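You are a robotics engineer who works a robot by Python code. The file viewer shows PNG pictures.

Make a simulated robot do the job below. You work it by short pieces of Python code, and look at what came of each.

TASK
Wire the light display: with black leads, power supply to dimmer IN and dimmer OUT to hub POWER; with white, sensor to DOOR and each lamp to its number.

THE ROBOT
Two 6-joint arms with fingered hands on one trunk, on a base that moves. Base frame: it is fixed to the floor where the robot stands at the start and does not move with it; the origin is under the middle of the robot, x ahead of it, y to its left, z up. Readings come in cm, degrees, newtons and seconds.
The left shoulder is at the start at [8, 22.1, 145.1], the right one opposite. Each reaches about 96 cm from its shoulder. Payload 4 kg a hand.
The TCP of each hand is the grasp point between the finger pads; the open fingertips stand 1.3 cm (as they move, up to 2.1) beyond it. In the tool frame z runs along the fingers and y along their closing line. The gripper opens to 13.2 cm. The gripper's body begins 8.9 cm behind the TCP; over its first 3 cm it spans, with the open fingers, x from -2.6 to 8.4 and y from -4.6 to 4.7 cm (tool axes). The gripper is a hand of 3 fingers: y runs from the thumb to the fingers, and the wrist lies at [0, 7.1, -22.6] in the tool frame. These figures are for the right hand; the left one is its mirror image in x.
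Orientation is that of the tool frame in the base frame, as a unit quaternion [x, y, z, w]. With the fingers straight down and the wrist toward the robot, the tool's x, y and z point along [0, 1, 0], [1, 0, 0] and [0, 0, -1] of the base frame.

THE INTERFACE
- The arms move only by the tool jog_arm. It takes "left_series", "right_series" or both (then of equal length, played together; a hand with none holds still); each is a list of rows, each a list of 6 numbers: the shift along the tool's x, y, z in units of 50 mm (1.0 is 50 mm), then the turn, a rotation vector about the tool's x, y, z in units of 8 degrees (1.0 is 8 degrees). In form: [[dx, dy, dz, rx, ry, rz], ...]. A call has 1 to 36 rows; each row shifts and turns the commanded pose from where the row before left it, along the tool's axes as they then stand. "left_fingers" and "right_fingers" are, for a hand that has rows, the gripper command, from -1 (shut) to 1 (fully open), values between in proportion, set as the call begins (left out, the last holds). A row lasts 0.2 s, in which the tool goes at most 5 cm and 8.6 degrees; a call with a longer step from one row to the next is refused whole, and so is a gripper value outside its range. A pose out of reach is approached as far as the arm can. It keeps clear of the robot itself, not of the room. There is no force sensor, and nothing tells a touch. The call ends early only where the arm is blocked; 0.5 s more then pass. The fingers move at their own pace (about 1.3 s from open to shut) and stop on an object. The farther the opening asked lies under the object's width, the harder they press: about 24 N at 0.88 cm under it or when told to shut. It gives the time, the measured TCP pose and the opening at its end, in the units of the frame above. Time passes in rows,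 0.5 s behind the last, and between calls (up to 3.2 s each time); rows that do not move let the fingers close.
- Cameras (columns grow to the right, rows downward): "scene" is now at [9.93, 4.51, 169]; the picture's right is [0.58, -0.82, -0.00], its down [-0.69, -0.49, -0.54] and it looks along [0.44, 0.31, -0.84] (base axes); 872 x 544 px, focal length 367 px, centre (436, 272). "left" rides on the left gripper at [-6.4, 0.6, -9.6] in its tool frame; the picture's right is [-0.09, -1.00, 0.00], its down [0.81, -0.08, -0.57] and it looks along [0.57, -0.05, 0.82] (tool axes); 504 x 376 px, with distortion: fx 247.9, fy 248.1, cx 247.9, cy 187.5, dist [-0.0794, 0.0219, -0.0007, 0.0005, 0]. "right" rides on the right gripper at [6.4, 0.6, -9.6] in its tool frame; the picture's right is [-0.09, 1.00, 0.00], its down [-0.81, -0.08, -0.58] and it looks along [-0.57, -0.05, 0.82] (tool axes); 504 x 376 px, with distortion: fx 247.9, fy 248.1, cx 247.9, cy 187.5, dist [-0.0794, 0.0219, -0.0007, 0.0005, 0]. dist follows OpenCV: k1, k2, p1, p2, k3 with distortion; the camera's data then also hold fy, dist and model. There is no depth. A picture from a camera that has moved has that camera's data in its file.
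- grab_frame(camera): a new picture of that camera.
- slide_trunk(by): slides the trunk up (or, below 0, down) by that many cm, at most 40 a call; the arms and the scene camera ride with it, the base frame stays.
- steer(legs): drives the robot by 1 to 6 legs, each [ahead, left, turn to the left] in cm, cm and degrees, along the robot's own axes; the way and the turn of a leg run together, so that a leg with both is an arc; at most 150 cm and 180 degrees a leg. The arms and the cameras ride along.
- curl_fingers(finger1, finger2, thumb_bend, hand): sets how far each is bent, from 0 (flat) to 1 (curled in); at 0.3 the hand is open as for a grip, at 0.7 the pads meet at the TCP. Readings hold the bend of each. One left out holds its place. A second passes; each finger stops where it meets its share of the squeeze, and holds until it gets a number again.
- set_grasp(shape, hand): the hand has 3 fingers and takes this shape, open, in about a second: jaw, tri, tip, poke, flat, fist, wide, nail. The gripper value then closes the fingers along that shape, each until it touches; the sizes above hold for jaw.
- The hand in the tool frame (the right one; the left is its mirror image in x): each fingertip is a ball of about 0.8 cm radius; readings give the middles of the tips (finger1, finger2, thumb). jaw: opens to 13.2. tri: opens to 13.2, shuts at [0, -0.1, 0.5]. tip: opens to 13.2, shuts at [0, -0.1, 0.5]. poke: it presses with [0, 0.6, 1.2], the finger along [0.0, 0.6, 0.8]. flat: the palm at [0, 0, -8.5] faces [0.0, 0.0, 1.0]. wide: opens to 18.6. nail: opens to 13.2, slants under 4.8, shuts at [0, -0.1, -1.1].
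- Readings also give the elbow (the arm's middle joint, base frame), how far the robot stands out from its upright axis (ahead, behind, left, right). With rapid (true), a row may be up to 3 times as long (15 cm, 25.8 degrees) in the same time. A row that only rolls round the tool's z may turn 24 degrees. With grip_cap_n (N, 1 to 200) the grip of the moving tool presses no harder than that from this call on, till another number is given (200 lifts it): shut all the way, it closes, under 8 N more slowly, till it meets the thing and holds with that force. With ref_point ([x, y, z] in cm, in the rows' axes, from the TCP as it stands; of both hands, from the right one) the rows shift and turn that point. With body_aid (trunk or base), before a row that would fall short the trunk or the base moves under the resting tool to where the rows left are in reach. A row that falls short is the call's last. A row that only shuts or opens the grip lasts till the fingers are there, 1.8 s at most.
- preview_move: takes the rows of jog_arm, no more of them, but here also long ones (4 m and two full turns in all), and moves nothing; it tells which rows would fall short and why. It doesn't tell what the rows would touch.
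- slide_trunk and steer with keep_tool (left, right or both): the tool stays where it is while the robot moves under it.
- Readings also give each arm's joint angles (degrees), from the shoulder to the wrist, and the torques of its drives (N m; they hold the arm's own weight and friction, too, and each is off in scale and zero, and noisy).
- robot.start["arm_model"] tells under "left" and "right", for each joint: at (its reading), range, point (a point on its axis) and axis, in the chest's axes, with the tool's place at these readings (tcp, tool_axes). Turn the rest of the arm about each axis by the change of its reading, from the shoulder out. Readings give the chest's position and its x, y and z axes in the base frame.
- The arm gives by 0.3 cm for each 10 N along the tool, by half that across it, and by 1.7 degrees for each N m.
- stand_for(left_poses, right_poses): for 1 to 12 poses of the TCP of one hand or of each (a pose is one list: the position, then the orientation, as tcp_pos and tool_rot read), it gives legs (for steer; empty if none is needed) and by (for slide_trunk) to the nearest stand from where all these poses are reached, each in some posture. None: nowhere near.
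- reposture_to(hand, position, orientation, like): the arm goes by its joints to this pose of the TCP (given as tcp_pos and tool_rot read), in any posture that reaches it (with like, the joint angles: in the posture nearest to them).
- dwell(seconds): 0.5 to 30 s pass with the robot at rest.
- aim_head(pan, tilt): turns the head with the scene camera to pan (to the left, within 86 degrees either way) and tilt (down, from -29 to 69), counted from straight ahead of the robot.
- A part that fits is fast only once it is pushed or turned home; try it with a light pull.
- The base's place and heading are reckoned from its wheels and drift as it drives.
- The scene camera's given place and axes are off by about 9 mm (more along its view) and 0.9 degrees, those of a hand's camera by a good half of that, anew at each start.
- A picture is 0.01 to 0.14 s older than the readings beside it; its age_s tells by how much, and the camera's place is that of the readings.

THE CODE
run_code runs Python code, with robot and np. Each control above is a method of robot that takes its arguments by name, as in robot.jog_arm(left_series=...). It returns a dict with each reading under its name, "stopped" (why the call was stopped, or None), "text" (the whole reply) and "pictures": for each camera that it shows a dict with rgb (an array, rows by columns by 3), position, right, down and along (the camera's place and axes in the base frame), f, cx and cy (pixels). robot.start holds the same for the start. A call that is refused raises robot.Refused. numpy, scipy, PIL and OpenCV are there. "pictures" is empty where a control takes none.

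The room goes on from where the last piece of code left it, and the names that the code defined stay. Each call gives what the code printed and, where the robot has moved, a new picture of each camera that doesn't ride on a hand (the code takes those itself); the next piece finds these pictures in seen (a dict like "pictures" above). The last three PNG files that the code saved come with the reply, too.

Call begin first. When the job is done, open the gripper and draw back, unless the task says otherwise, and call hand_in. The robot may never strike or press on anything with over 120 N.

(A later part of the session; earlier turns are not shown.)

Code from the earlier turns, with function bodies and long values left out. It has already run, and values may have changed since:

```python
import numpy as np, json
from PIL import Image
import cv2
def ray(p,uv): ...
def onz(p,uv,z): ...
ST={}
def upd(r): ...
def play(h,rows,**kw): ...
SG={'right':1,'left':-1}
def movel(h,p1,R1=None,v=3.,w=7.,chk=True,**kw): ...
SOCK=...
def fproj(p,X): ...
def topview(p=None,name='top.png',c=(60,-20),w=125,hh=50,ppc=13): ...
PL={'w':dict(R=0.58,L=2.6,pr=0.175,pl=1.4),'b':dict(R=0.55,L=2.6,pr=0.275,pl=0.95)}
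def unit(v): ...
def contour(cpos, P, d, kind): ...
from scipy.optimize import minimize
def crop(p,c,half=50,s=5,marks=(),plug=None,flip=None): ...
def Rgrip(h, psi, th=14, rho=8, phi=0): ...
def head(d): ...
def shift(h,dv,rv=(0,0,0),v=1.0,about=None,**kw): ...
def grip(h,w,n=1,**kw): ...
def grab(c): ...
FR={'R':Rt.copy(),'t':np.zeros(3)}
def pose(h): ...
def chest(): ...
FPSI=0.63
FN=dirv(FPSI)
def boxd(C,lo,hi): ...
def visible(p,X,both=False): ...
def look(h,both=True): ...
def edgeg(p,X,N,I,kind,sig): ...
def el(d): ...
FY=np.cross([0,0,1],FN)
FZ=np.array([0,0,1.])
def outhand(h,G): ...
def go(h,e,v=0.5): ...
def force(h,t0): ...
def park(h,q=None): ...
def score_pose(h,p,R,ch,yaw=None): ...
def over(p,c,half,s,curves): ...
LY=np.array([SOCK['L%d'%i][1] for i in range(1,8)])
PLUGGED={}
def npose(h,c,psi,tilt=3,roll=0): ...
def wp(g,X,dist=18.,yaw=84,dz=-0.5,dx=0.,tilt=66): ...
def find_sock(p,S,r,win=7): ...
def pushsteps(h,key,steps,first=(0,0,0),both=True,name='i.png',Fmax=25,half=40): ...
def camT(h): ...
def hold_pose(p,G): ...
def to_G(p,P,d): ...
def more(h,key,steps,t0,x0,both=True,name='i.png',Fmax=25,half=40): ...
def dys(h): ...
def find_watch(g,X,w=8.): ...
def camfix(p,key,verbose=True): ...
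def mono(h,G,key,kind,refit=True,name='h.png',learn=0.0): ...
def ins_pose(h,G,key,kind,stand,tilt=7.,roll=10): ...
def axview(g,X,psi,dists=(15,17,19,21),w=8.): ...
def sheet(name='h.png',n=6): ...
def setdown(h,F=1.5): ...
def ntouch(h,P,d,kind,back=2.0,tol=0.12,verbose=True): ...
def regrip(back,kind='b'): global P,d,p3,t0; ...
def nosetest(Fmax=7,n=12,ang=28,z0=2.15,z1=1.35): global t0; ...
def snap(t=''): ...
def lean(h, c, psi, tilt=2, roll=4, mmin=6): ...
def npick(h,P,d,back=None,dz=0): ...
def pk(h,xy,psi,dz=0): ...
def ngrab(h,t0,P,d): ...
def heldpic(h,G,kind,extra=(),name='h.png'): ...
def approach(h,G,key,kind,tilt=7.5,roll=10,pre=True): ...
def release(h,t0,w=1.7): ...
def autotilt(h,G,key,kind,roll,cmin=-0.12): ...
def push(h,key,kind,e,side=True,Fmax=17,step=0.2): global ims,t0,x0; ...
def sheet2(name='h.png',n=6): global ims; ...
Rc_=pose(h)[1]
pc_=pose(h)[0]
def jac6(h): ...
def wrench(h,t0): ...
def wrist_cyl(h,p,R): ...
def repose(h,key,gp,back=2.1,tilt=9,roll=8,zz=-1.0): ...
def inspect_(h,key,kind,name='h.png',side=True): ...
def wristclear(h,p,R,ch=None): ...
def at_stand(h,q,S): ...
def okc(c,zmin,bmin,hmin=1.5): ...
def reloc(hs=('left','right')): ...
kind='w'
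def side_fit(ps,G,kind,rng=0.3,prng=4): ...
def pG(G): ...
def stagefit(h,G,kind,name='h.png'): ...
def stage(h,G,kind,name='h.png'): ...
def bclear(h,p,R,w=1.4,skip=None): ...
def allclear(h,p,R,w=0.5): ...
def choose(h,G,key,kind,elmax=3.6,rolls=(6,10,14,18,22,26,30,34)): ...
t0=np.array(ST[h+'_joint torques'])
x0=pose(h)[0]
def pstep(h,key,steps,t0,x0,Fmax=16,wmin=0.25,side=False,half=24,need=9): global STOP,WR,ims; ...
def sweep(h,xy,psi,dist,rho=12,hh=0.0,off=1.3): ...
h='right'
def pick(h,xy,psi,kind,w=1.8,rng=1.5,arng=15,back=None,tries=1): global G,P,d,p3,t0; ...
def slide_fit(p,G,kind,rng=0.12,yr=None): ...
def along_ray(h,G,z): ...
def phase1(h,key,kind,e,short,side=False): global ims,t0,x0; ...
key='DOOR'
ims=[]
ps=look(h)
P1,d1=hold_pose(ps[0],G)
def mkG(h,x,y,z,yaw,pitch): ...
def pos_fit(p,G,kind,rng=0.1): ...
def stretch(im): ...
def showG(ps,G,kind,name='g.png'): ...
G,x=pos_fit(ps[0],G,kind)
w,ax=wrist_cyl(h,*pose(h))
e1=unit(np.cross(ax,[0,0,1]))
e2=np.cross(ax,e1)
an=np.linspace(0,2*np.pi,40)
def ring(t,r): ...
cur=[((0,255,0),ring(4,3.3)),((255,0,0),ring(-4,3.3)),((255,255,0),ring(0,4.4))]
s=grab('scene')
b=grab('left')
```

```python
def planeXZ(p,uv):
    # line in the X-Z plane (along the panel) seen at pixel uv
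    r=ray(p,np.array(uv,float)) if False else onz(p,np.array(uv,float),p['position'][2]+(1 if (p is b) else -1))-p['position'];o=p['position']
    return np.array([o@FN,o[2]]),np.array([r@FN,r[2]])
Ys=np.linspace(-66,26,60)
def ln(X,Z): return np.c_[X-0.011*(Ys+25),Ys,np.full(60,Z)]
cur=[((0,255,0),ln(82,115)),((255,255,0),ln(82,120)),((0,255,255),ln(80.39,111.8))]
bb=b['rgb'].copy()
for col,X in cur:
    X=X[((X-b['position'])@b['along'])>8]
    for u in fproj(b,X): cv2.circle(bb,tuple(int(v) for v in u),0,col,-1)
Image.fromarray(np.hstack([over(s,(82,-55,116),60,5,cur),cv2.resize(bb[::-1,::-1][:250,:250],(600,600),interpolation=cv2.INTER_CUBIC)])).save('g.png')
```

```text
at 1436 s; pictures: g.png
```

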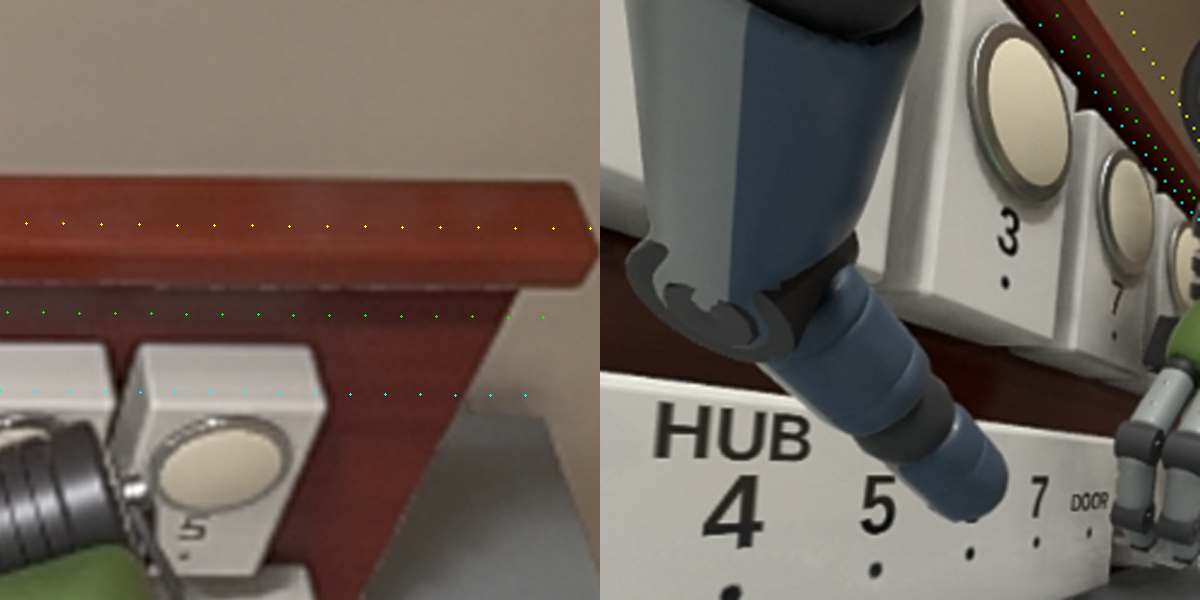

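```python
def wristclear(h,p,R,r=5.05):
    w=p+R@np.array([0,7.1,-22.6]);w[0]+=0.011*(w[1]+25);D=[boxd(w[None],(82.3,-68,116),(90,30,119.2))[0]]
    for y in LY:
        D.append(boxd(w[None],(80.39,y-4.0,98.4),(90,y+4.0,111.1))[0]);D.append(np.hypot(max(np.hypot(w[1]-y,w[2]-107.25)-3.0,0),max(79.72-w[0],0)))
    D.append(boxd(w[None],(80.39,-63,86),(90,27,95.2))[0])
    return float(min(D)-r)
print('check POW contact',wristclear('left',pc_,Rc_))
def allclear(h,p,R,w=0.5):
    c,i=bclear(h,p,R,w);c2=wristclear(h,p,R)-0.15
    return (round(c+0.1,2),i) if c+0.1<c2 else (round(c2,2),'wrist')
def mintilt(h,G,key,kind,depth,roll,t0_=1.):
    for tl in np.arange(t0_,18,0.25):
        if allclear(h,*ins_pose(h,G,key,kind,-depth,tl,roll))[0]>=0: return float(tl)
    return None
def choose(h,G,key,kind,rolls=(2,6,9,12,15,18,22,26,30),elmin=0.8,deep=0.9):
    out=[]
    for roll in rolls:
        tl=mintilt(h,G,key,kind,0.3,roll);t2=mintilt(h,G,key,kind,deep,roll)
        if tl is None or t2 is None: continue
        while el(ins_pose(h,G,key,kind,0,tl,roll)[1]@G[1])<elmin: tl+=0.25
        t2=max(t2,tl);pp,R=ins_pose(h,G,key,kind,-deep,t2,roll);m=min(score_pose(h,pp,R,chest()[0])[0],score_pose(h,*ins_pose(h,G,key,kind,3,tl,roll),chest()[0])[0]);co=bclear(h,pp,R,1.7)[0]
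        if m<3 or co<-0.1: continue
        e1_=el(ins_pose(h,G,key,kind,0,tl,roll)[1]@G[1]);e2_=el(R@G[1])
        out.append((e1_+0.4*e2_+0.02*roll,tl,t2,roll,'el %.1f -> %.1f margin %.0f'%(e1_,e2_,m)))
    out.sort(key=lambda o:o[0]);print('tilt in, deep, roll',out[0][1:]);return out[0][1:4]
def mono(h,G,key,kind,refit=True,name=None,learn=0.0):
    p=look(h,False)[0];S=SOCK[key];x=0
    if refit: G,x=pos_fit(p,G,kind,0.07)
    p=camfix(p,key);P,d=hold_pose(p,G);tip=P+d*PL[kind]['pl'];e=S-tip;e=np.array([e@FN,e@FY,e[2]])
    print(key,'gap,left,up',e.round(2),'psi %.1f el %.1f'%(head(d)-FPSI,el(d)),'dt',p['dt'].round(2),len(p['ks']),'slide',np.round(x,2))
    FR['t']=FR['t']+learn*p['dt']
    return G,e,p
def phase1(h,key,kind,e,dtilt,deep=0.9,side=False):
    global t0,x0,ims
    t0=np.array(ST[h+'_joint torques']);x0=pose(h)[0];ims=[];w0=ST[h+'_width'];done=0
    for k in range(20):
        tr=(pose(h)[0]-x0)@FN-e[0]
        if tr>0.33 and done<dtilt:
            a_=min(0.7,dtilt-done);done+=a_
            if a_>0.2: shift(h,(0,0,0),-a_*FY,about=outhand(h,G)[0]-FN*1.0)
        f=pstep(h,key,[(0.17,e[1],e[2]) if k==0 else (0.15 if tr<0.3 else 0.2)],t0,x0,side=side,Fmax=9,wmin=w0-0.25);tr=(pose(h)[0]-x0)@FN-e[0]
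        if tr<0.33 and f[0]>5: return 'not entering'
        if tr>deep+0.05 or (tr>0.75 and f[0]>6): return 'part'
        if STOP: return STOP
    return 'steps'
tl,t2,rl=choose(h,G,key,kind)
G,e,p=approach(h,G,key,kind,tilt=tl,roll=rl)
if max(abs(e[1]),abs(e[2]))<0.14:
    res=phase1(h,key,kind,e,t2-tl,side=True);print(res);sheet2()
```

```text
check POW contact 0.05654896751112659
tilt in, deep, roll (5.75, 7.5, 9, 'el 4.3 -> 6.0 margin 21')
seated clearance (-0.57, 22) open (-0.57, 22) margin 25 el 4.3
DOOR gap,left,up [ 3.06 -0.14 -0.04] psi 0.1 el 4.3 dt [-0.02 -0.05  0.03] 2 slide 0
DOOR gap,left,up [ 1.35 -0.09  0.03] psi 0.1 el 4.4 dt [ 0.02 -0.03  0.03] 1 slide [ 0.03 -0.04]
DOOR gap,left,up [ 0.62 -0.02 -0.01] psi 0.1 el 4.3 dt [0.01 0.06 0.02] 1 slide 0
DOOR gap,left,up [ 0.35  0.06 -0.  ] psi 0.1 el 4.4 dt [-0.04 -0.   -0.05] 1 slide 0
w 0.41
+ [ 0.17  0.06 -0.  ] [ 0.04  0.07 -0.02] F [ 0.5  0.  -0.1] My 0.9 w 0.41
+ 0.15 [ 0.2  -0.01  0.04] F [ 0.9 -0.1 -0.5] My 0.7 w 0.41
+ 0.15 [ 0.26 -0.06  0.03] F [ 3.2 -0.  -1.1] My 0.7 w 0.4
+ 0.15 [0.56 0.02 0.11] F [ 2.9 -0.  -0.7] My 0.5 w 0.4
+ 0.15 [ 0.6 -0.   0.1] F [ 5.1 -0.8 -1.9] My 1.2 w 0.4
not entering
at 1444 s; pictures: scene, a.png, h.png
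```

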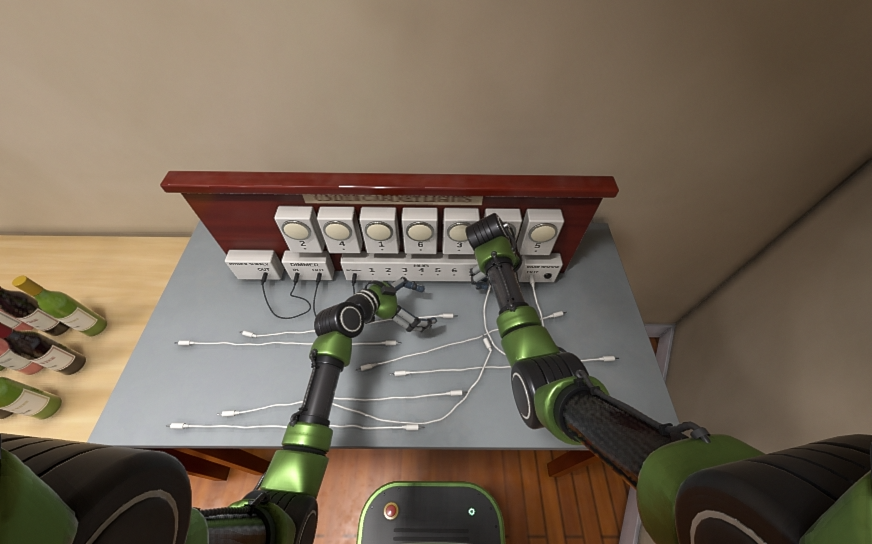

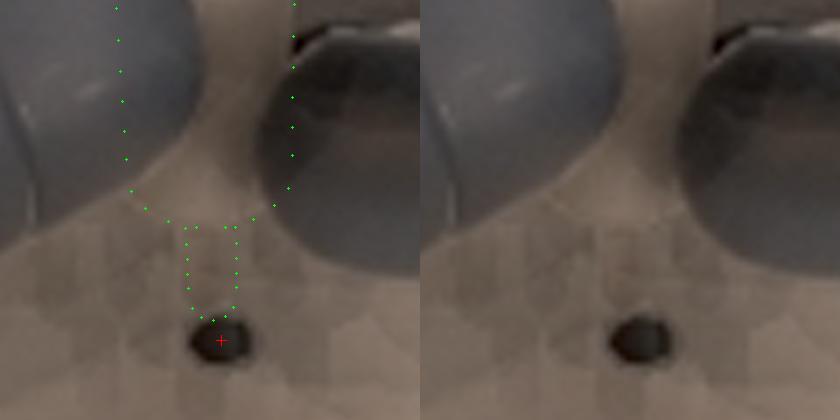

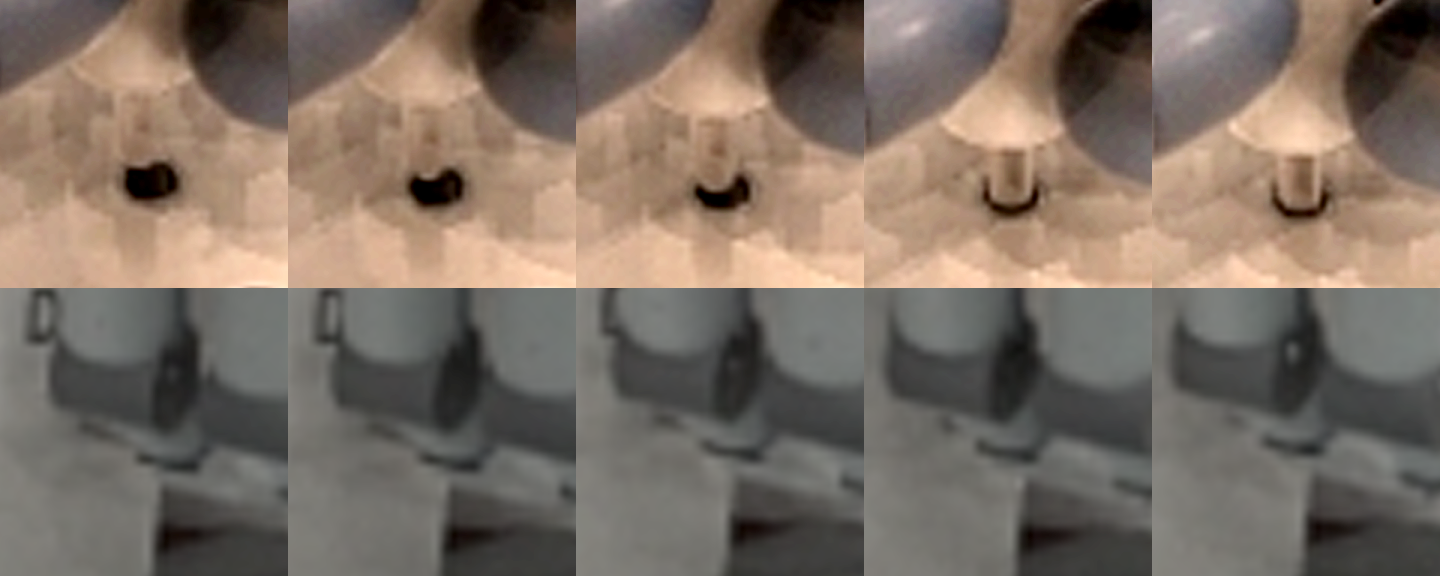

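```python
ims=[]
pstep(h,key,[(0.05,0,-0.1),(0.1,0,-0.05),0.12],t0,x0,Fmax=8,wmin=0.28,side=True,need=1.0);sheet2()
```

```text
+ [ 0.05  0.   -0.1 ] [ 0.61 -0.02 -0.01] F [ 5.9 -0.1 -2.9] My 1.3 w 0.4
+ [ 0.1   0.   -0.05] [ 0.55  0.02 -0.09] F [ 8.4 -0.  -3.8] My 1.5 w 0.4
force
at 1445 s; pictures: scene, h.png
```

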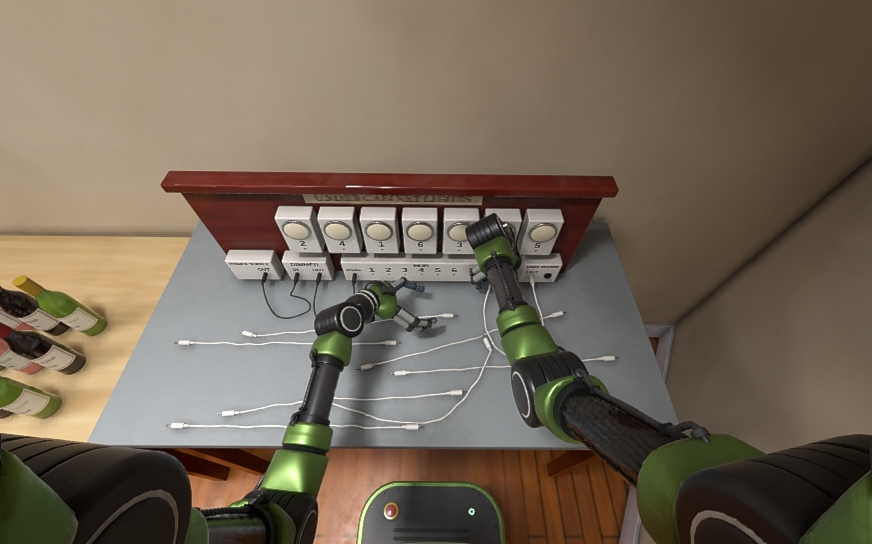

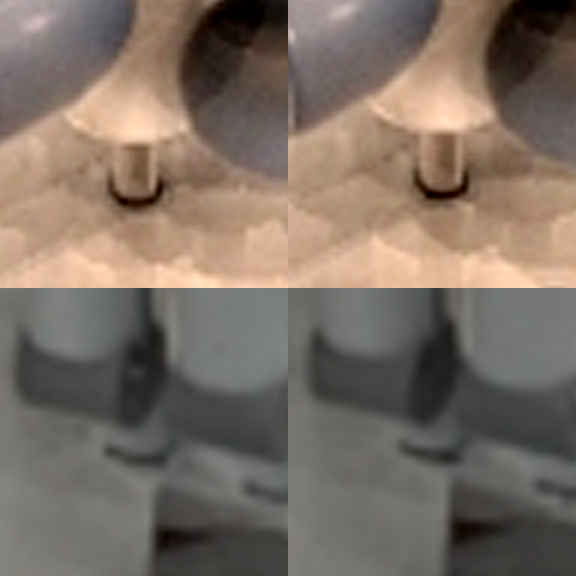

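```python
ims=[]
pstep(h,key,[(-0.15,0,0.15),(0,0,0.1),(0.05,0,0.08),(0.05,0,0.05)],t0,x0,Fmax=8,wmin=0.3,side=True,need=0.85);sheet2()
```

```text
+ [-0.15  0.    0.15] [ 0.54 -0.   -0.06] F [ 6.6 -0.8 -1.1] My -0.1 w 0.4
+ [0.  0.  0.1] [0.53 0.07 0.04] F [ 5.5 -1.1  0.5] My 0.4 w 0.43
+ [0.05 0.   0.08] [0.55 0.07 0.06] F [ 5.5 -1.   0.5] My 0.5 w 0.42
+ [0.05 0.   0.05] [0.56 0.04 0.11] F [ 5.  -0.3  1.1] My 1.0 w 0.38
at 1447 s; pictures: scene, h.png
```

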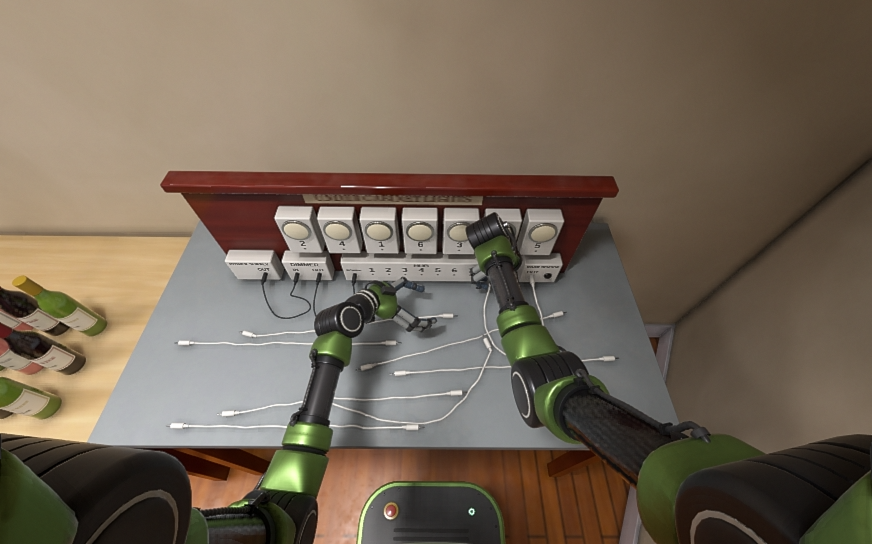

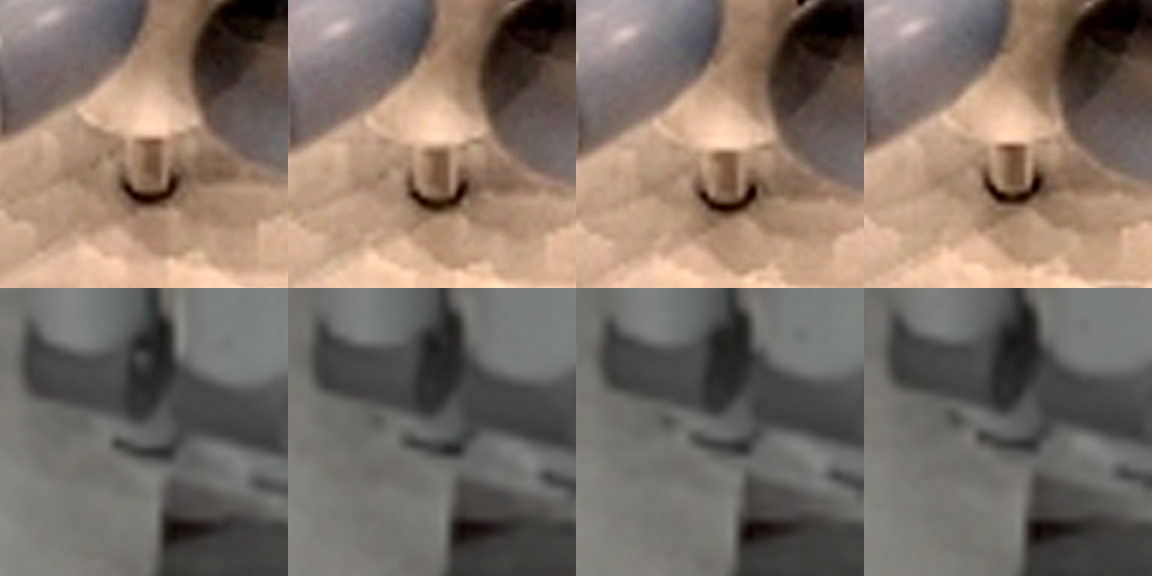

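```python
ims=[]
pstep(h,key,[(0.13,0,0.03),(0.13,0,0.0)],t0,x0,Fmax=8.5,wmin=0.27,side=True,need=0.85);sheet2()
```

```text
+ [0.13 0.   0.03] [ 0.66 -0.05  0.16] F [ 6.  -0.9  0.9] My 0.9 w 0.38
+ [0.13 0.   0.  ] [ 0.7  -0.04  0.17] F [ 7.6 -1.4  1. ] My 2.5 w 0.38
at 1448 s; pictures: scene, h.png
```

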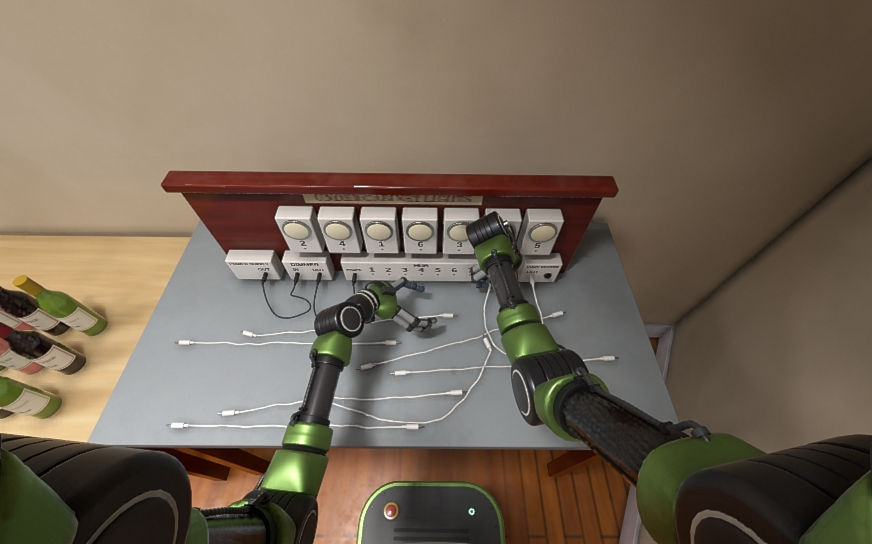

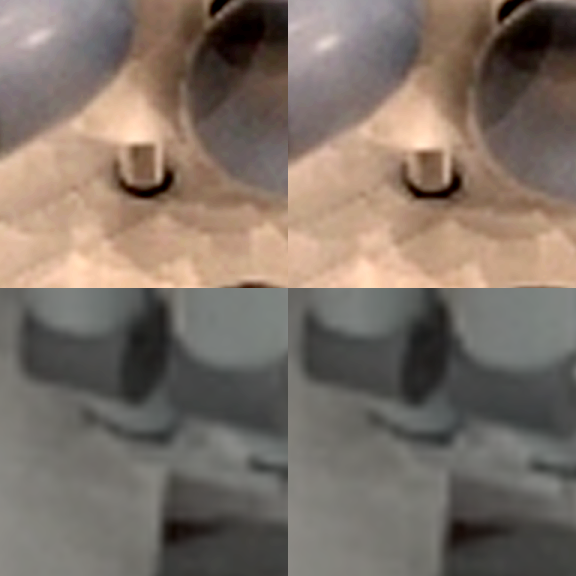

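```python
ims=[]
for k in range(4):
    shift(h,(0,0,0),-0.9*FY,about=outhand(h,G)[0]-FN*1.0)
    f=pstep(h,key,[(0.12,0,0.0)],t0,x0,Fmax=9.5,wmin=0.25,side=True,need=1.3);print('wrist',round(wristclear(h,*pose(h)),2))
    if STOP: break
sheet2()
```

```text
+ [0.12 0.   0.  ] [ 0.99 -0.03  0.25] F [ 7.1 -1.2 -0.6] My 1.3 w 0.38
wrist 0.09
+ [0.12 0.   0.  ] [ 0.99 -0.07  0.22] F [ 7.3 -0.6 -1.5] My 1.0 w 0.38
wrist 0.42
+ [0.12 0.   0.  ] [ 1.   -0.06  0.21] F [10.  -0.5 -2.4] My 0.4 w 0.38
force
wrist 0.66
at 1451 s; pictures: scene, h.png
```

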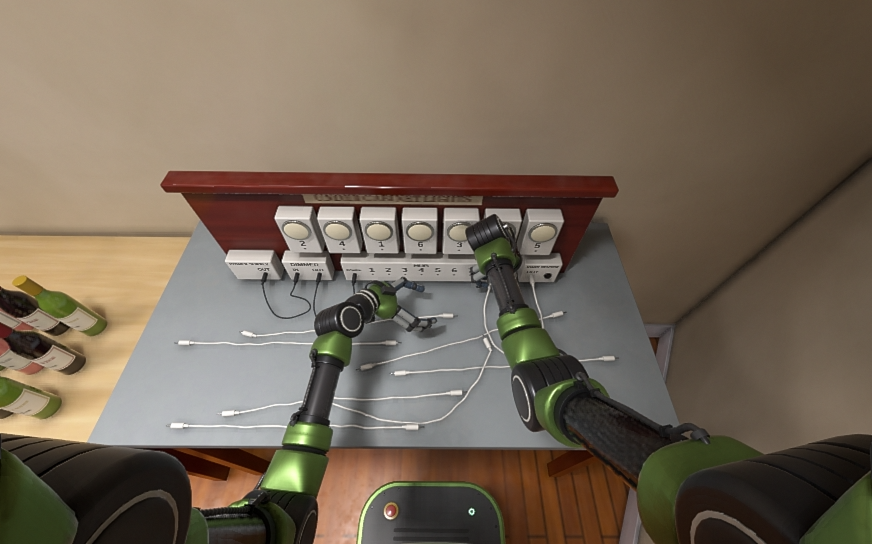

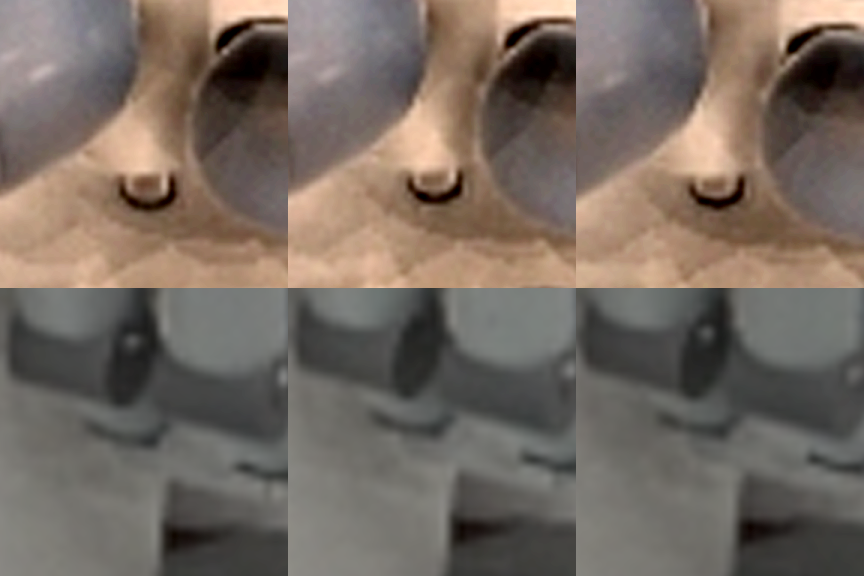

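```python
def unload(h,t0):
    for k in range(6):
        f=force(h,t0)
        if f[0]<1.8: break
        go(h,(-min(0.3,max(0.12,(f[0]-1)/25)),0,0),v=0.3)
    print('unloaded',force(h,t0).round(1))
def repose(h,key,gp,back=2.15,tilt=9,roll=8,zz=-1.0,phi=5):
    R=Rgrip(h,FPSI,tilt,roll,phi);return SOCK[key]-(gp+back)*FN-R@np.array([0,-0.06,zz]),R
def retilt(h,key,roll):
    for tl in np.arange(5,20,0.5):
        pp,R=repose(h,key,-0.15,tilt=tl,roll=roll);c,i=bclear(h,pp,R,0.5,skip=key)
        if wristclear(h,pp,R)>0.3 and (c>0.1 or i in(4,5,6,10,11,12)): return float(tl)
    return float(tl)
def axial_fit(p,key,kind,g0,rng=0.45):
    S=SOCK[key]
    def un(x): d=unit(FN+FY*x[1]*0.3+FZ*x[2]*0.3);return S+x[3]*FY+d*0.7-d*(0.7+x[0]),d
    X,N,I=contour(p['position'],*un([g0,0,0,0]),kind);w=visible(p,X,False)*np.where((I==1)|(I==2),2,1)*((I!=3)&(I!=4))
    def sc(x):
        X,N,I=contour(p['position'],*un(x),kind);k=min(len(X),len(w))
        return -(edgeg(p,X,N,I,kind,0.7)[:k]*w[:k]).sum()+0.5*((x[1]/0.15)**2+(x[2]/0.06)**2+(x[3]/0.08)**2+((x[0]-g0)/0.4)**2)
    cs=sorted([np.array([g0+a_,b_,0,c_]) for a_ in np.linspace(-rng,rng,13) for b_ in(-.15,0,.15) for c_ in(-.1,0,.1)],key=sc)
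    s=minimize(sc,cs[0],method='Nelder-Mead',options=dict(initial_simplex=np.vstack([cs[0],cs[0]+0.04*np.eye(4)]),xatol=3e-3,fatol=1e-2))
    return s.x,un(s.x)
def regrip2(h,key,kind,gp,roll):
    global tl2
    unload(h,t0);grip(h,1.6,7,grip_cap_n=5);tl2=retilt(h,key,roll)
    movel(h,*repose(h,key,gp,tilt=tl2,roll=roll),v=0.2,w=1);upd(robot.dwell(seconds=.5))
    p=look(h,False)[0];x,(P1,d1)=axial_fit(p,key,kind,gp);g=to_G(p,P1,d1);print('tilt',tl2,'gap,yaw,pitch,lat',x.round(2),pG(g))
    Image.fromarray(np.hstack([crop(p,P1-1.2*d1,44,5,plug=(P1,d1,kind)),stretch(crop(p,P1-1.2*d1,44,5))])).save('g.png');return x[0],g
gp,g=regrip2(h,key,kind,0.62,rl)
```

```text
unloaded [-1.9 -1.5 -1. ]
tilt 7.5 gap,yaw,pitch,lat [ 0.74  0.17  0.02 -0.04] G [-1.98 -0.3  -0.85] yaw -1.9 pitch 8.2
at 1456 s; pictures: scene, g.png
```

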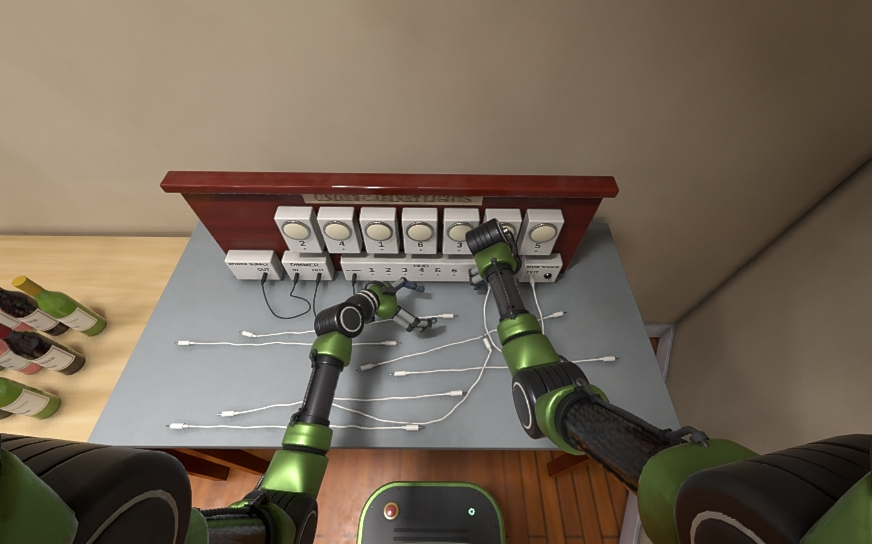

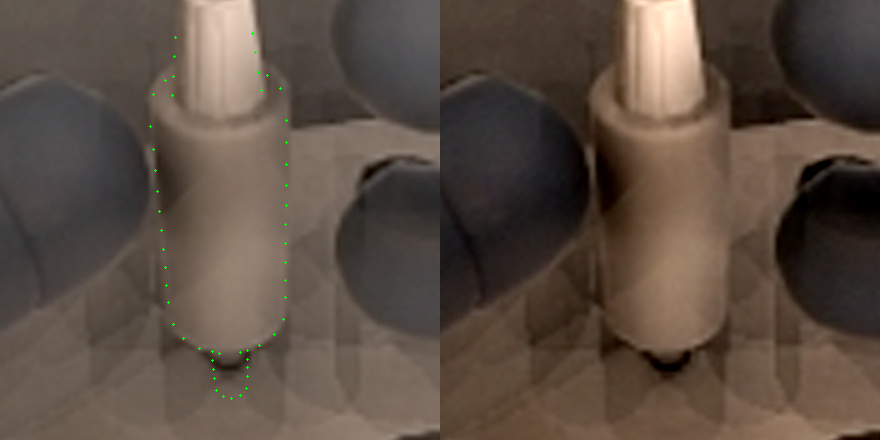

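```python
def phase2(h,key,kind,gp,g,side=False):
    global t0,x0,ims
    c=g[0]-g[1]*2.15;tgt=np.array([0,-0.06,-1.0]);dv=c-tgt;dv[1]*=0.5
    if np.linalg.norm(dv)>0.12: shift(h,pose(h)[1]@dv,v=0.2)
    t0=np.array(ST[h+'_joint torques'])
    play(h,[[0]*6]*6,**{h+'_fingers':-1},grip_cap_n=16);x0=pose(h)[0];ims=[];print('w',ST[h+'_width'],force(h,t0).round(1));last=0
    for k in range(12):
        f=pstep(h,key,[0.2],t0,x0,Fmax=18,wmin=0.1,side=side);tr=(pose(h)[0]-x0)@FN
        if tr>gp-0.05 and f[0]>14 and tr-last<0.09: return 'home %.2f of %.2f'%(tr,gp)
        if STOP: return STOP+' %.2f of %.2f'%(tr,gp)
        last=tr
    return 'steps'
print(phase2(h,key,kind,gp,g,side=True));sheet2()
```

```text
w 0.48 [ 0.6  0.6 -0.5]
+ 0.2 [ 0.03 -0.   -0.02] F [ 3.8  0.4 -0.7] My 1.3 w 0.47
+ 0.2 [ 0.17  0.02 -0.05] F [ 6.7  0.6 -1.1] My 1.1 w 0.47
+ 0.2 [ 0.24  0.02 -0.01] F [ 9.8  0.7 -1. ] My 1.2 w 0.47
+ 0.2 [ 0.17 -0.05 -0.03] F [13.2  0.3 -1.7] My 1.6 w 0.47
+ 0.2 [ 0.2  -0.04 -0.06] F [17.7 -0.  -2.7] My 1.4 w 0.48
+ 0.2 [ 0.24 -0.05 -0.08] F [19.9  0.2 -2.8] My 1.3 w 0.58
force
force 0.24 of 0.74
at 1462 s; pictures: scene, h.png
```

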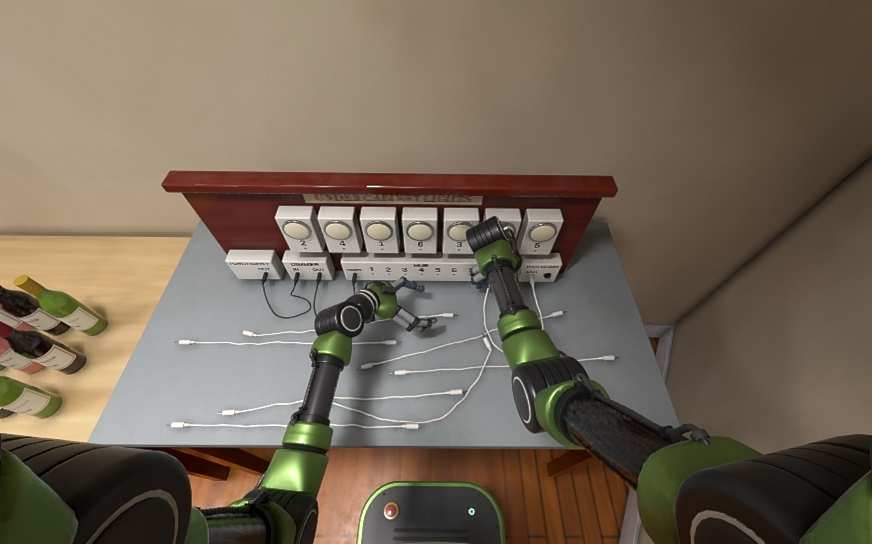

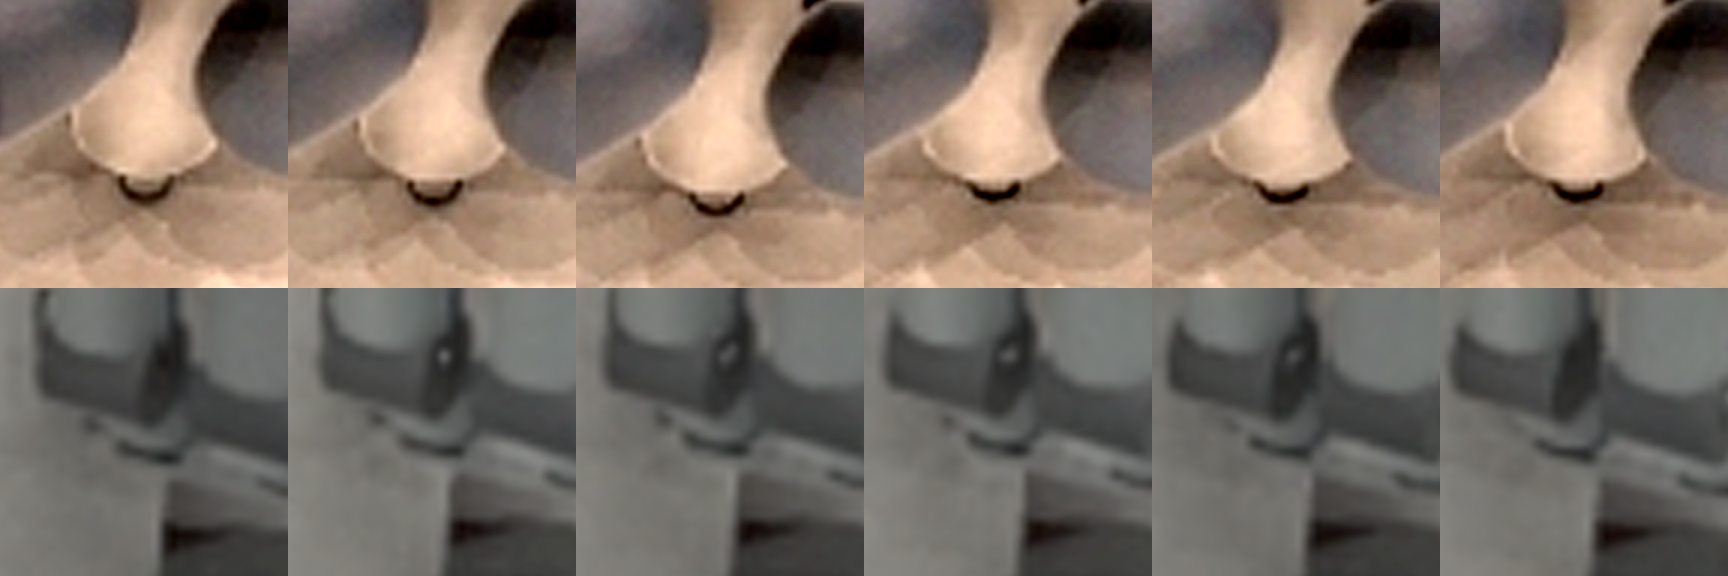

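```python
play(h,[[0]*6]*4,**{h+'_fingers':-1},grip_cap_n=200);ims=[];print(ST[h+'_width'],force(h,t0).round(1))
pstep(h,key,[0.15]*4,t0,x0,Fmax=27,wmin=0.1,side=True,need=0.7);sheet2()
```

```text
0.59 [20.3 -0.  -2.1]
+ 0.15 [ 0.4   0.04 -0.1 ] F [22.3 -0.4 -3.3] My 1.7 w 0.59
+ 0.15 [ 0.41  0.05 -0.1 ] F [25.6 -0.6 -2.9] My 1.8 w 0.59
+ 0.15 [ 0.43  0.06 -0.12] F [27.6 -0.6 -3.7] My 1.7 w 0.6
force
at 1464 s; pictures: scene, h.png
```

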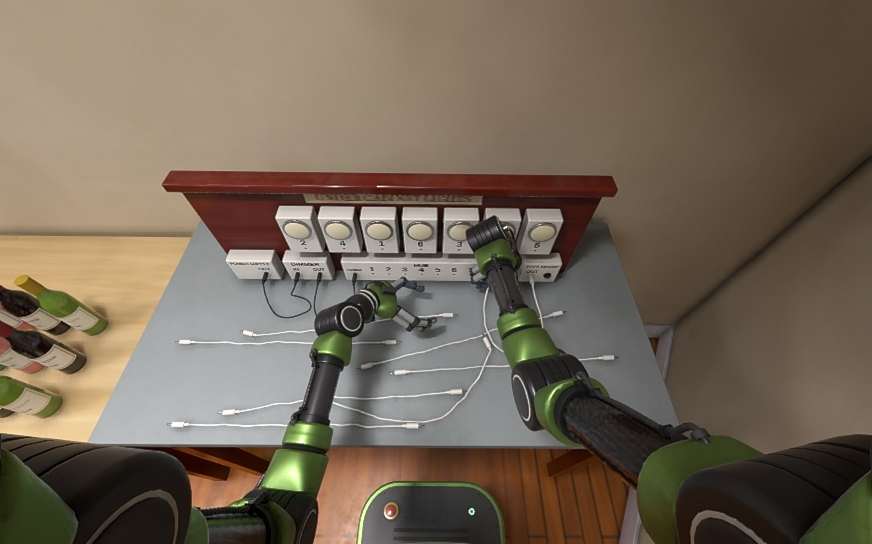

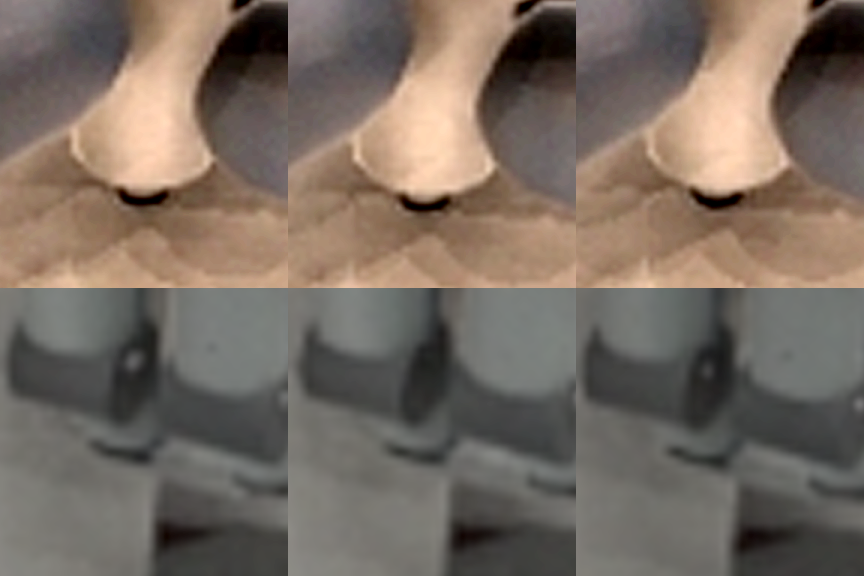

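```python
ims=[]
pstep(h,key,[(-0.35,0,0.08),(0,0,0.12),(0,0,0.1),(0,0.12,0),(0,-0.24,0),(0,0.12,0)],t0,x0,Fmax=30,wmin=0.1,side=True,need=0.7);sheet2()
```

```text
+ [-0.35  0.    0.08] [ 0.43  0.06 -0.09] F [20.7 -0.  -1.1] My 0.1 w 0.6
+ [0.   0.   0.12] [ 0.41 -0.02  0.03] F [20.1 -0.3 -1.3] My 0.6 w 0.59
+ [0.  0.  0.1] [0.91 0.11 0.13] F [10.7  0.4  0.2] My 1.3 w 0.54
travel
at 1466 s; pictures: scene, h.png
```

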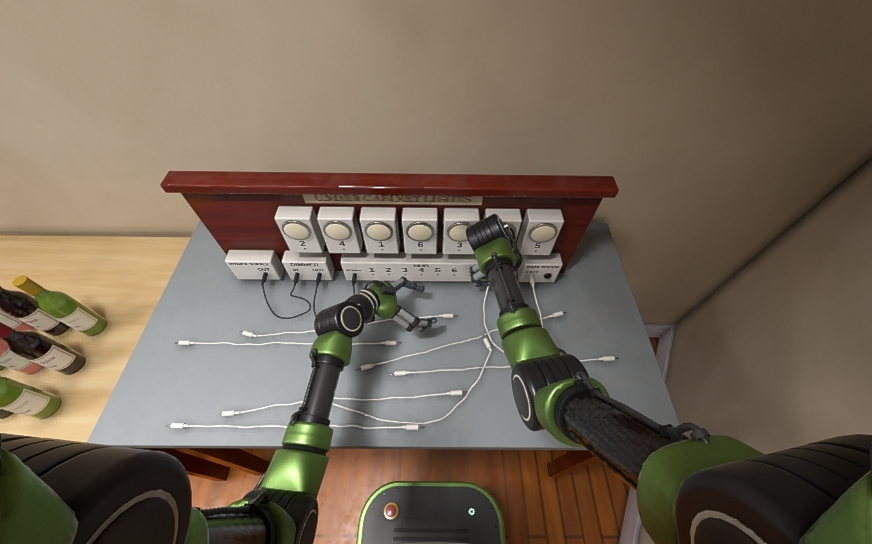

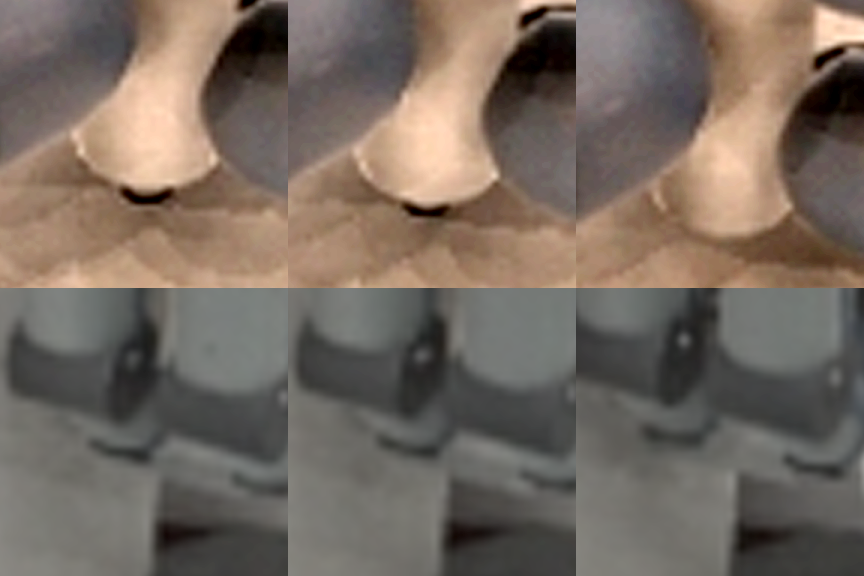

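```python
pstep(h,key,[(0.12,0,0.02),(0.12,0,0.02)],t0,x0,Fmax=15,wmin=0.1)
def release(h,t0,w=1.7):
    unload(h,t0);grip(h,w,7,grip_cap_n=5)
    p,R=pose(h);shift(h,-R[:,2]*2.0-FN*0.4,v=0.7);shift(h,-R[:,2]*1.0-FN*3,v=1.5)
release(h,t0);PLUGGED[key]=1
inspect_(h,key,kind)
shift('left',(-4,2,5),v=2.5);park('left');park('right');topview()
```

```text
+ [0.12 0.   0.02] [0.91 0.11 0.15] F [13.5  0.1 -0.9] My 1.6 w 0.54
+ [0.12 0.   0.02] [0.91 0.11 0.15] F [16.   0.2 -0.7] My 1.8 w 0.54
force
unloaded [-2.2  0.7 -0. ]
at 1485 s; pictures: scene, h.png, top.png
```

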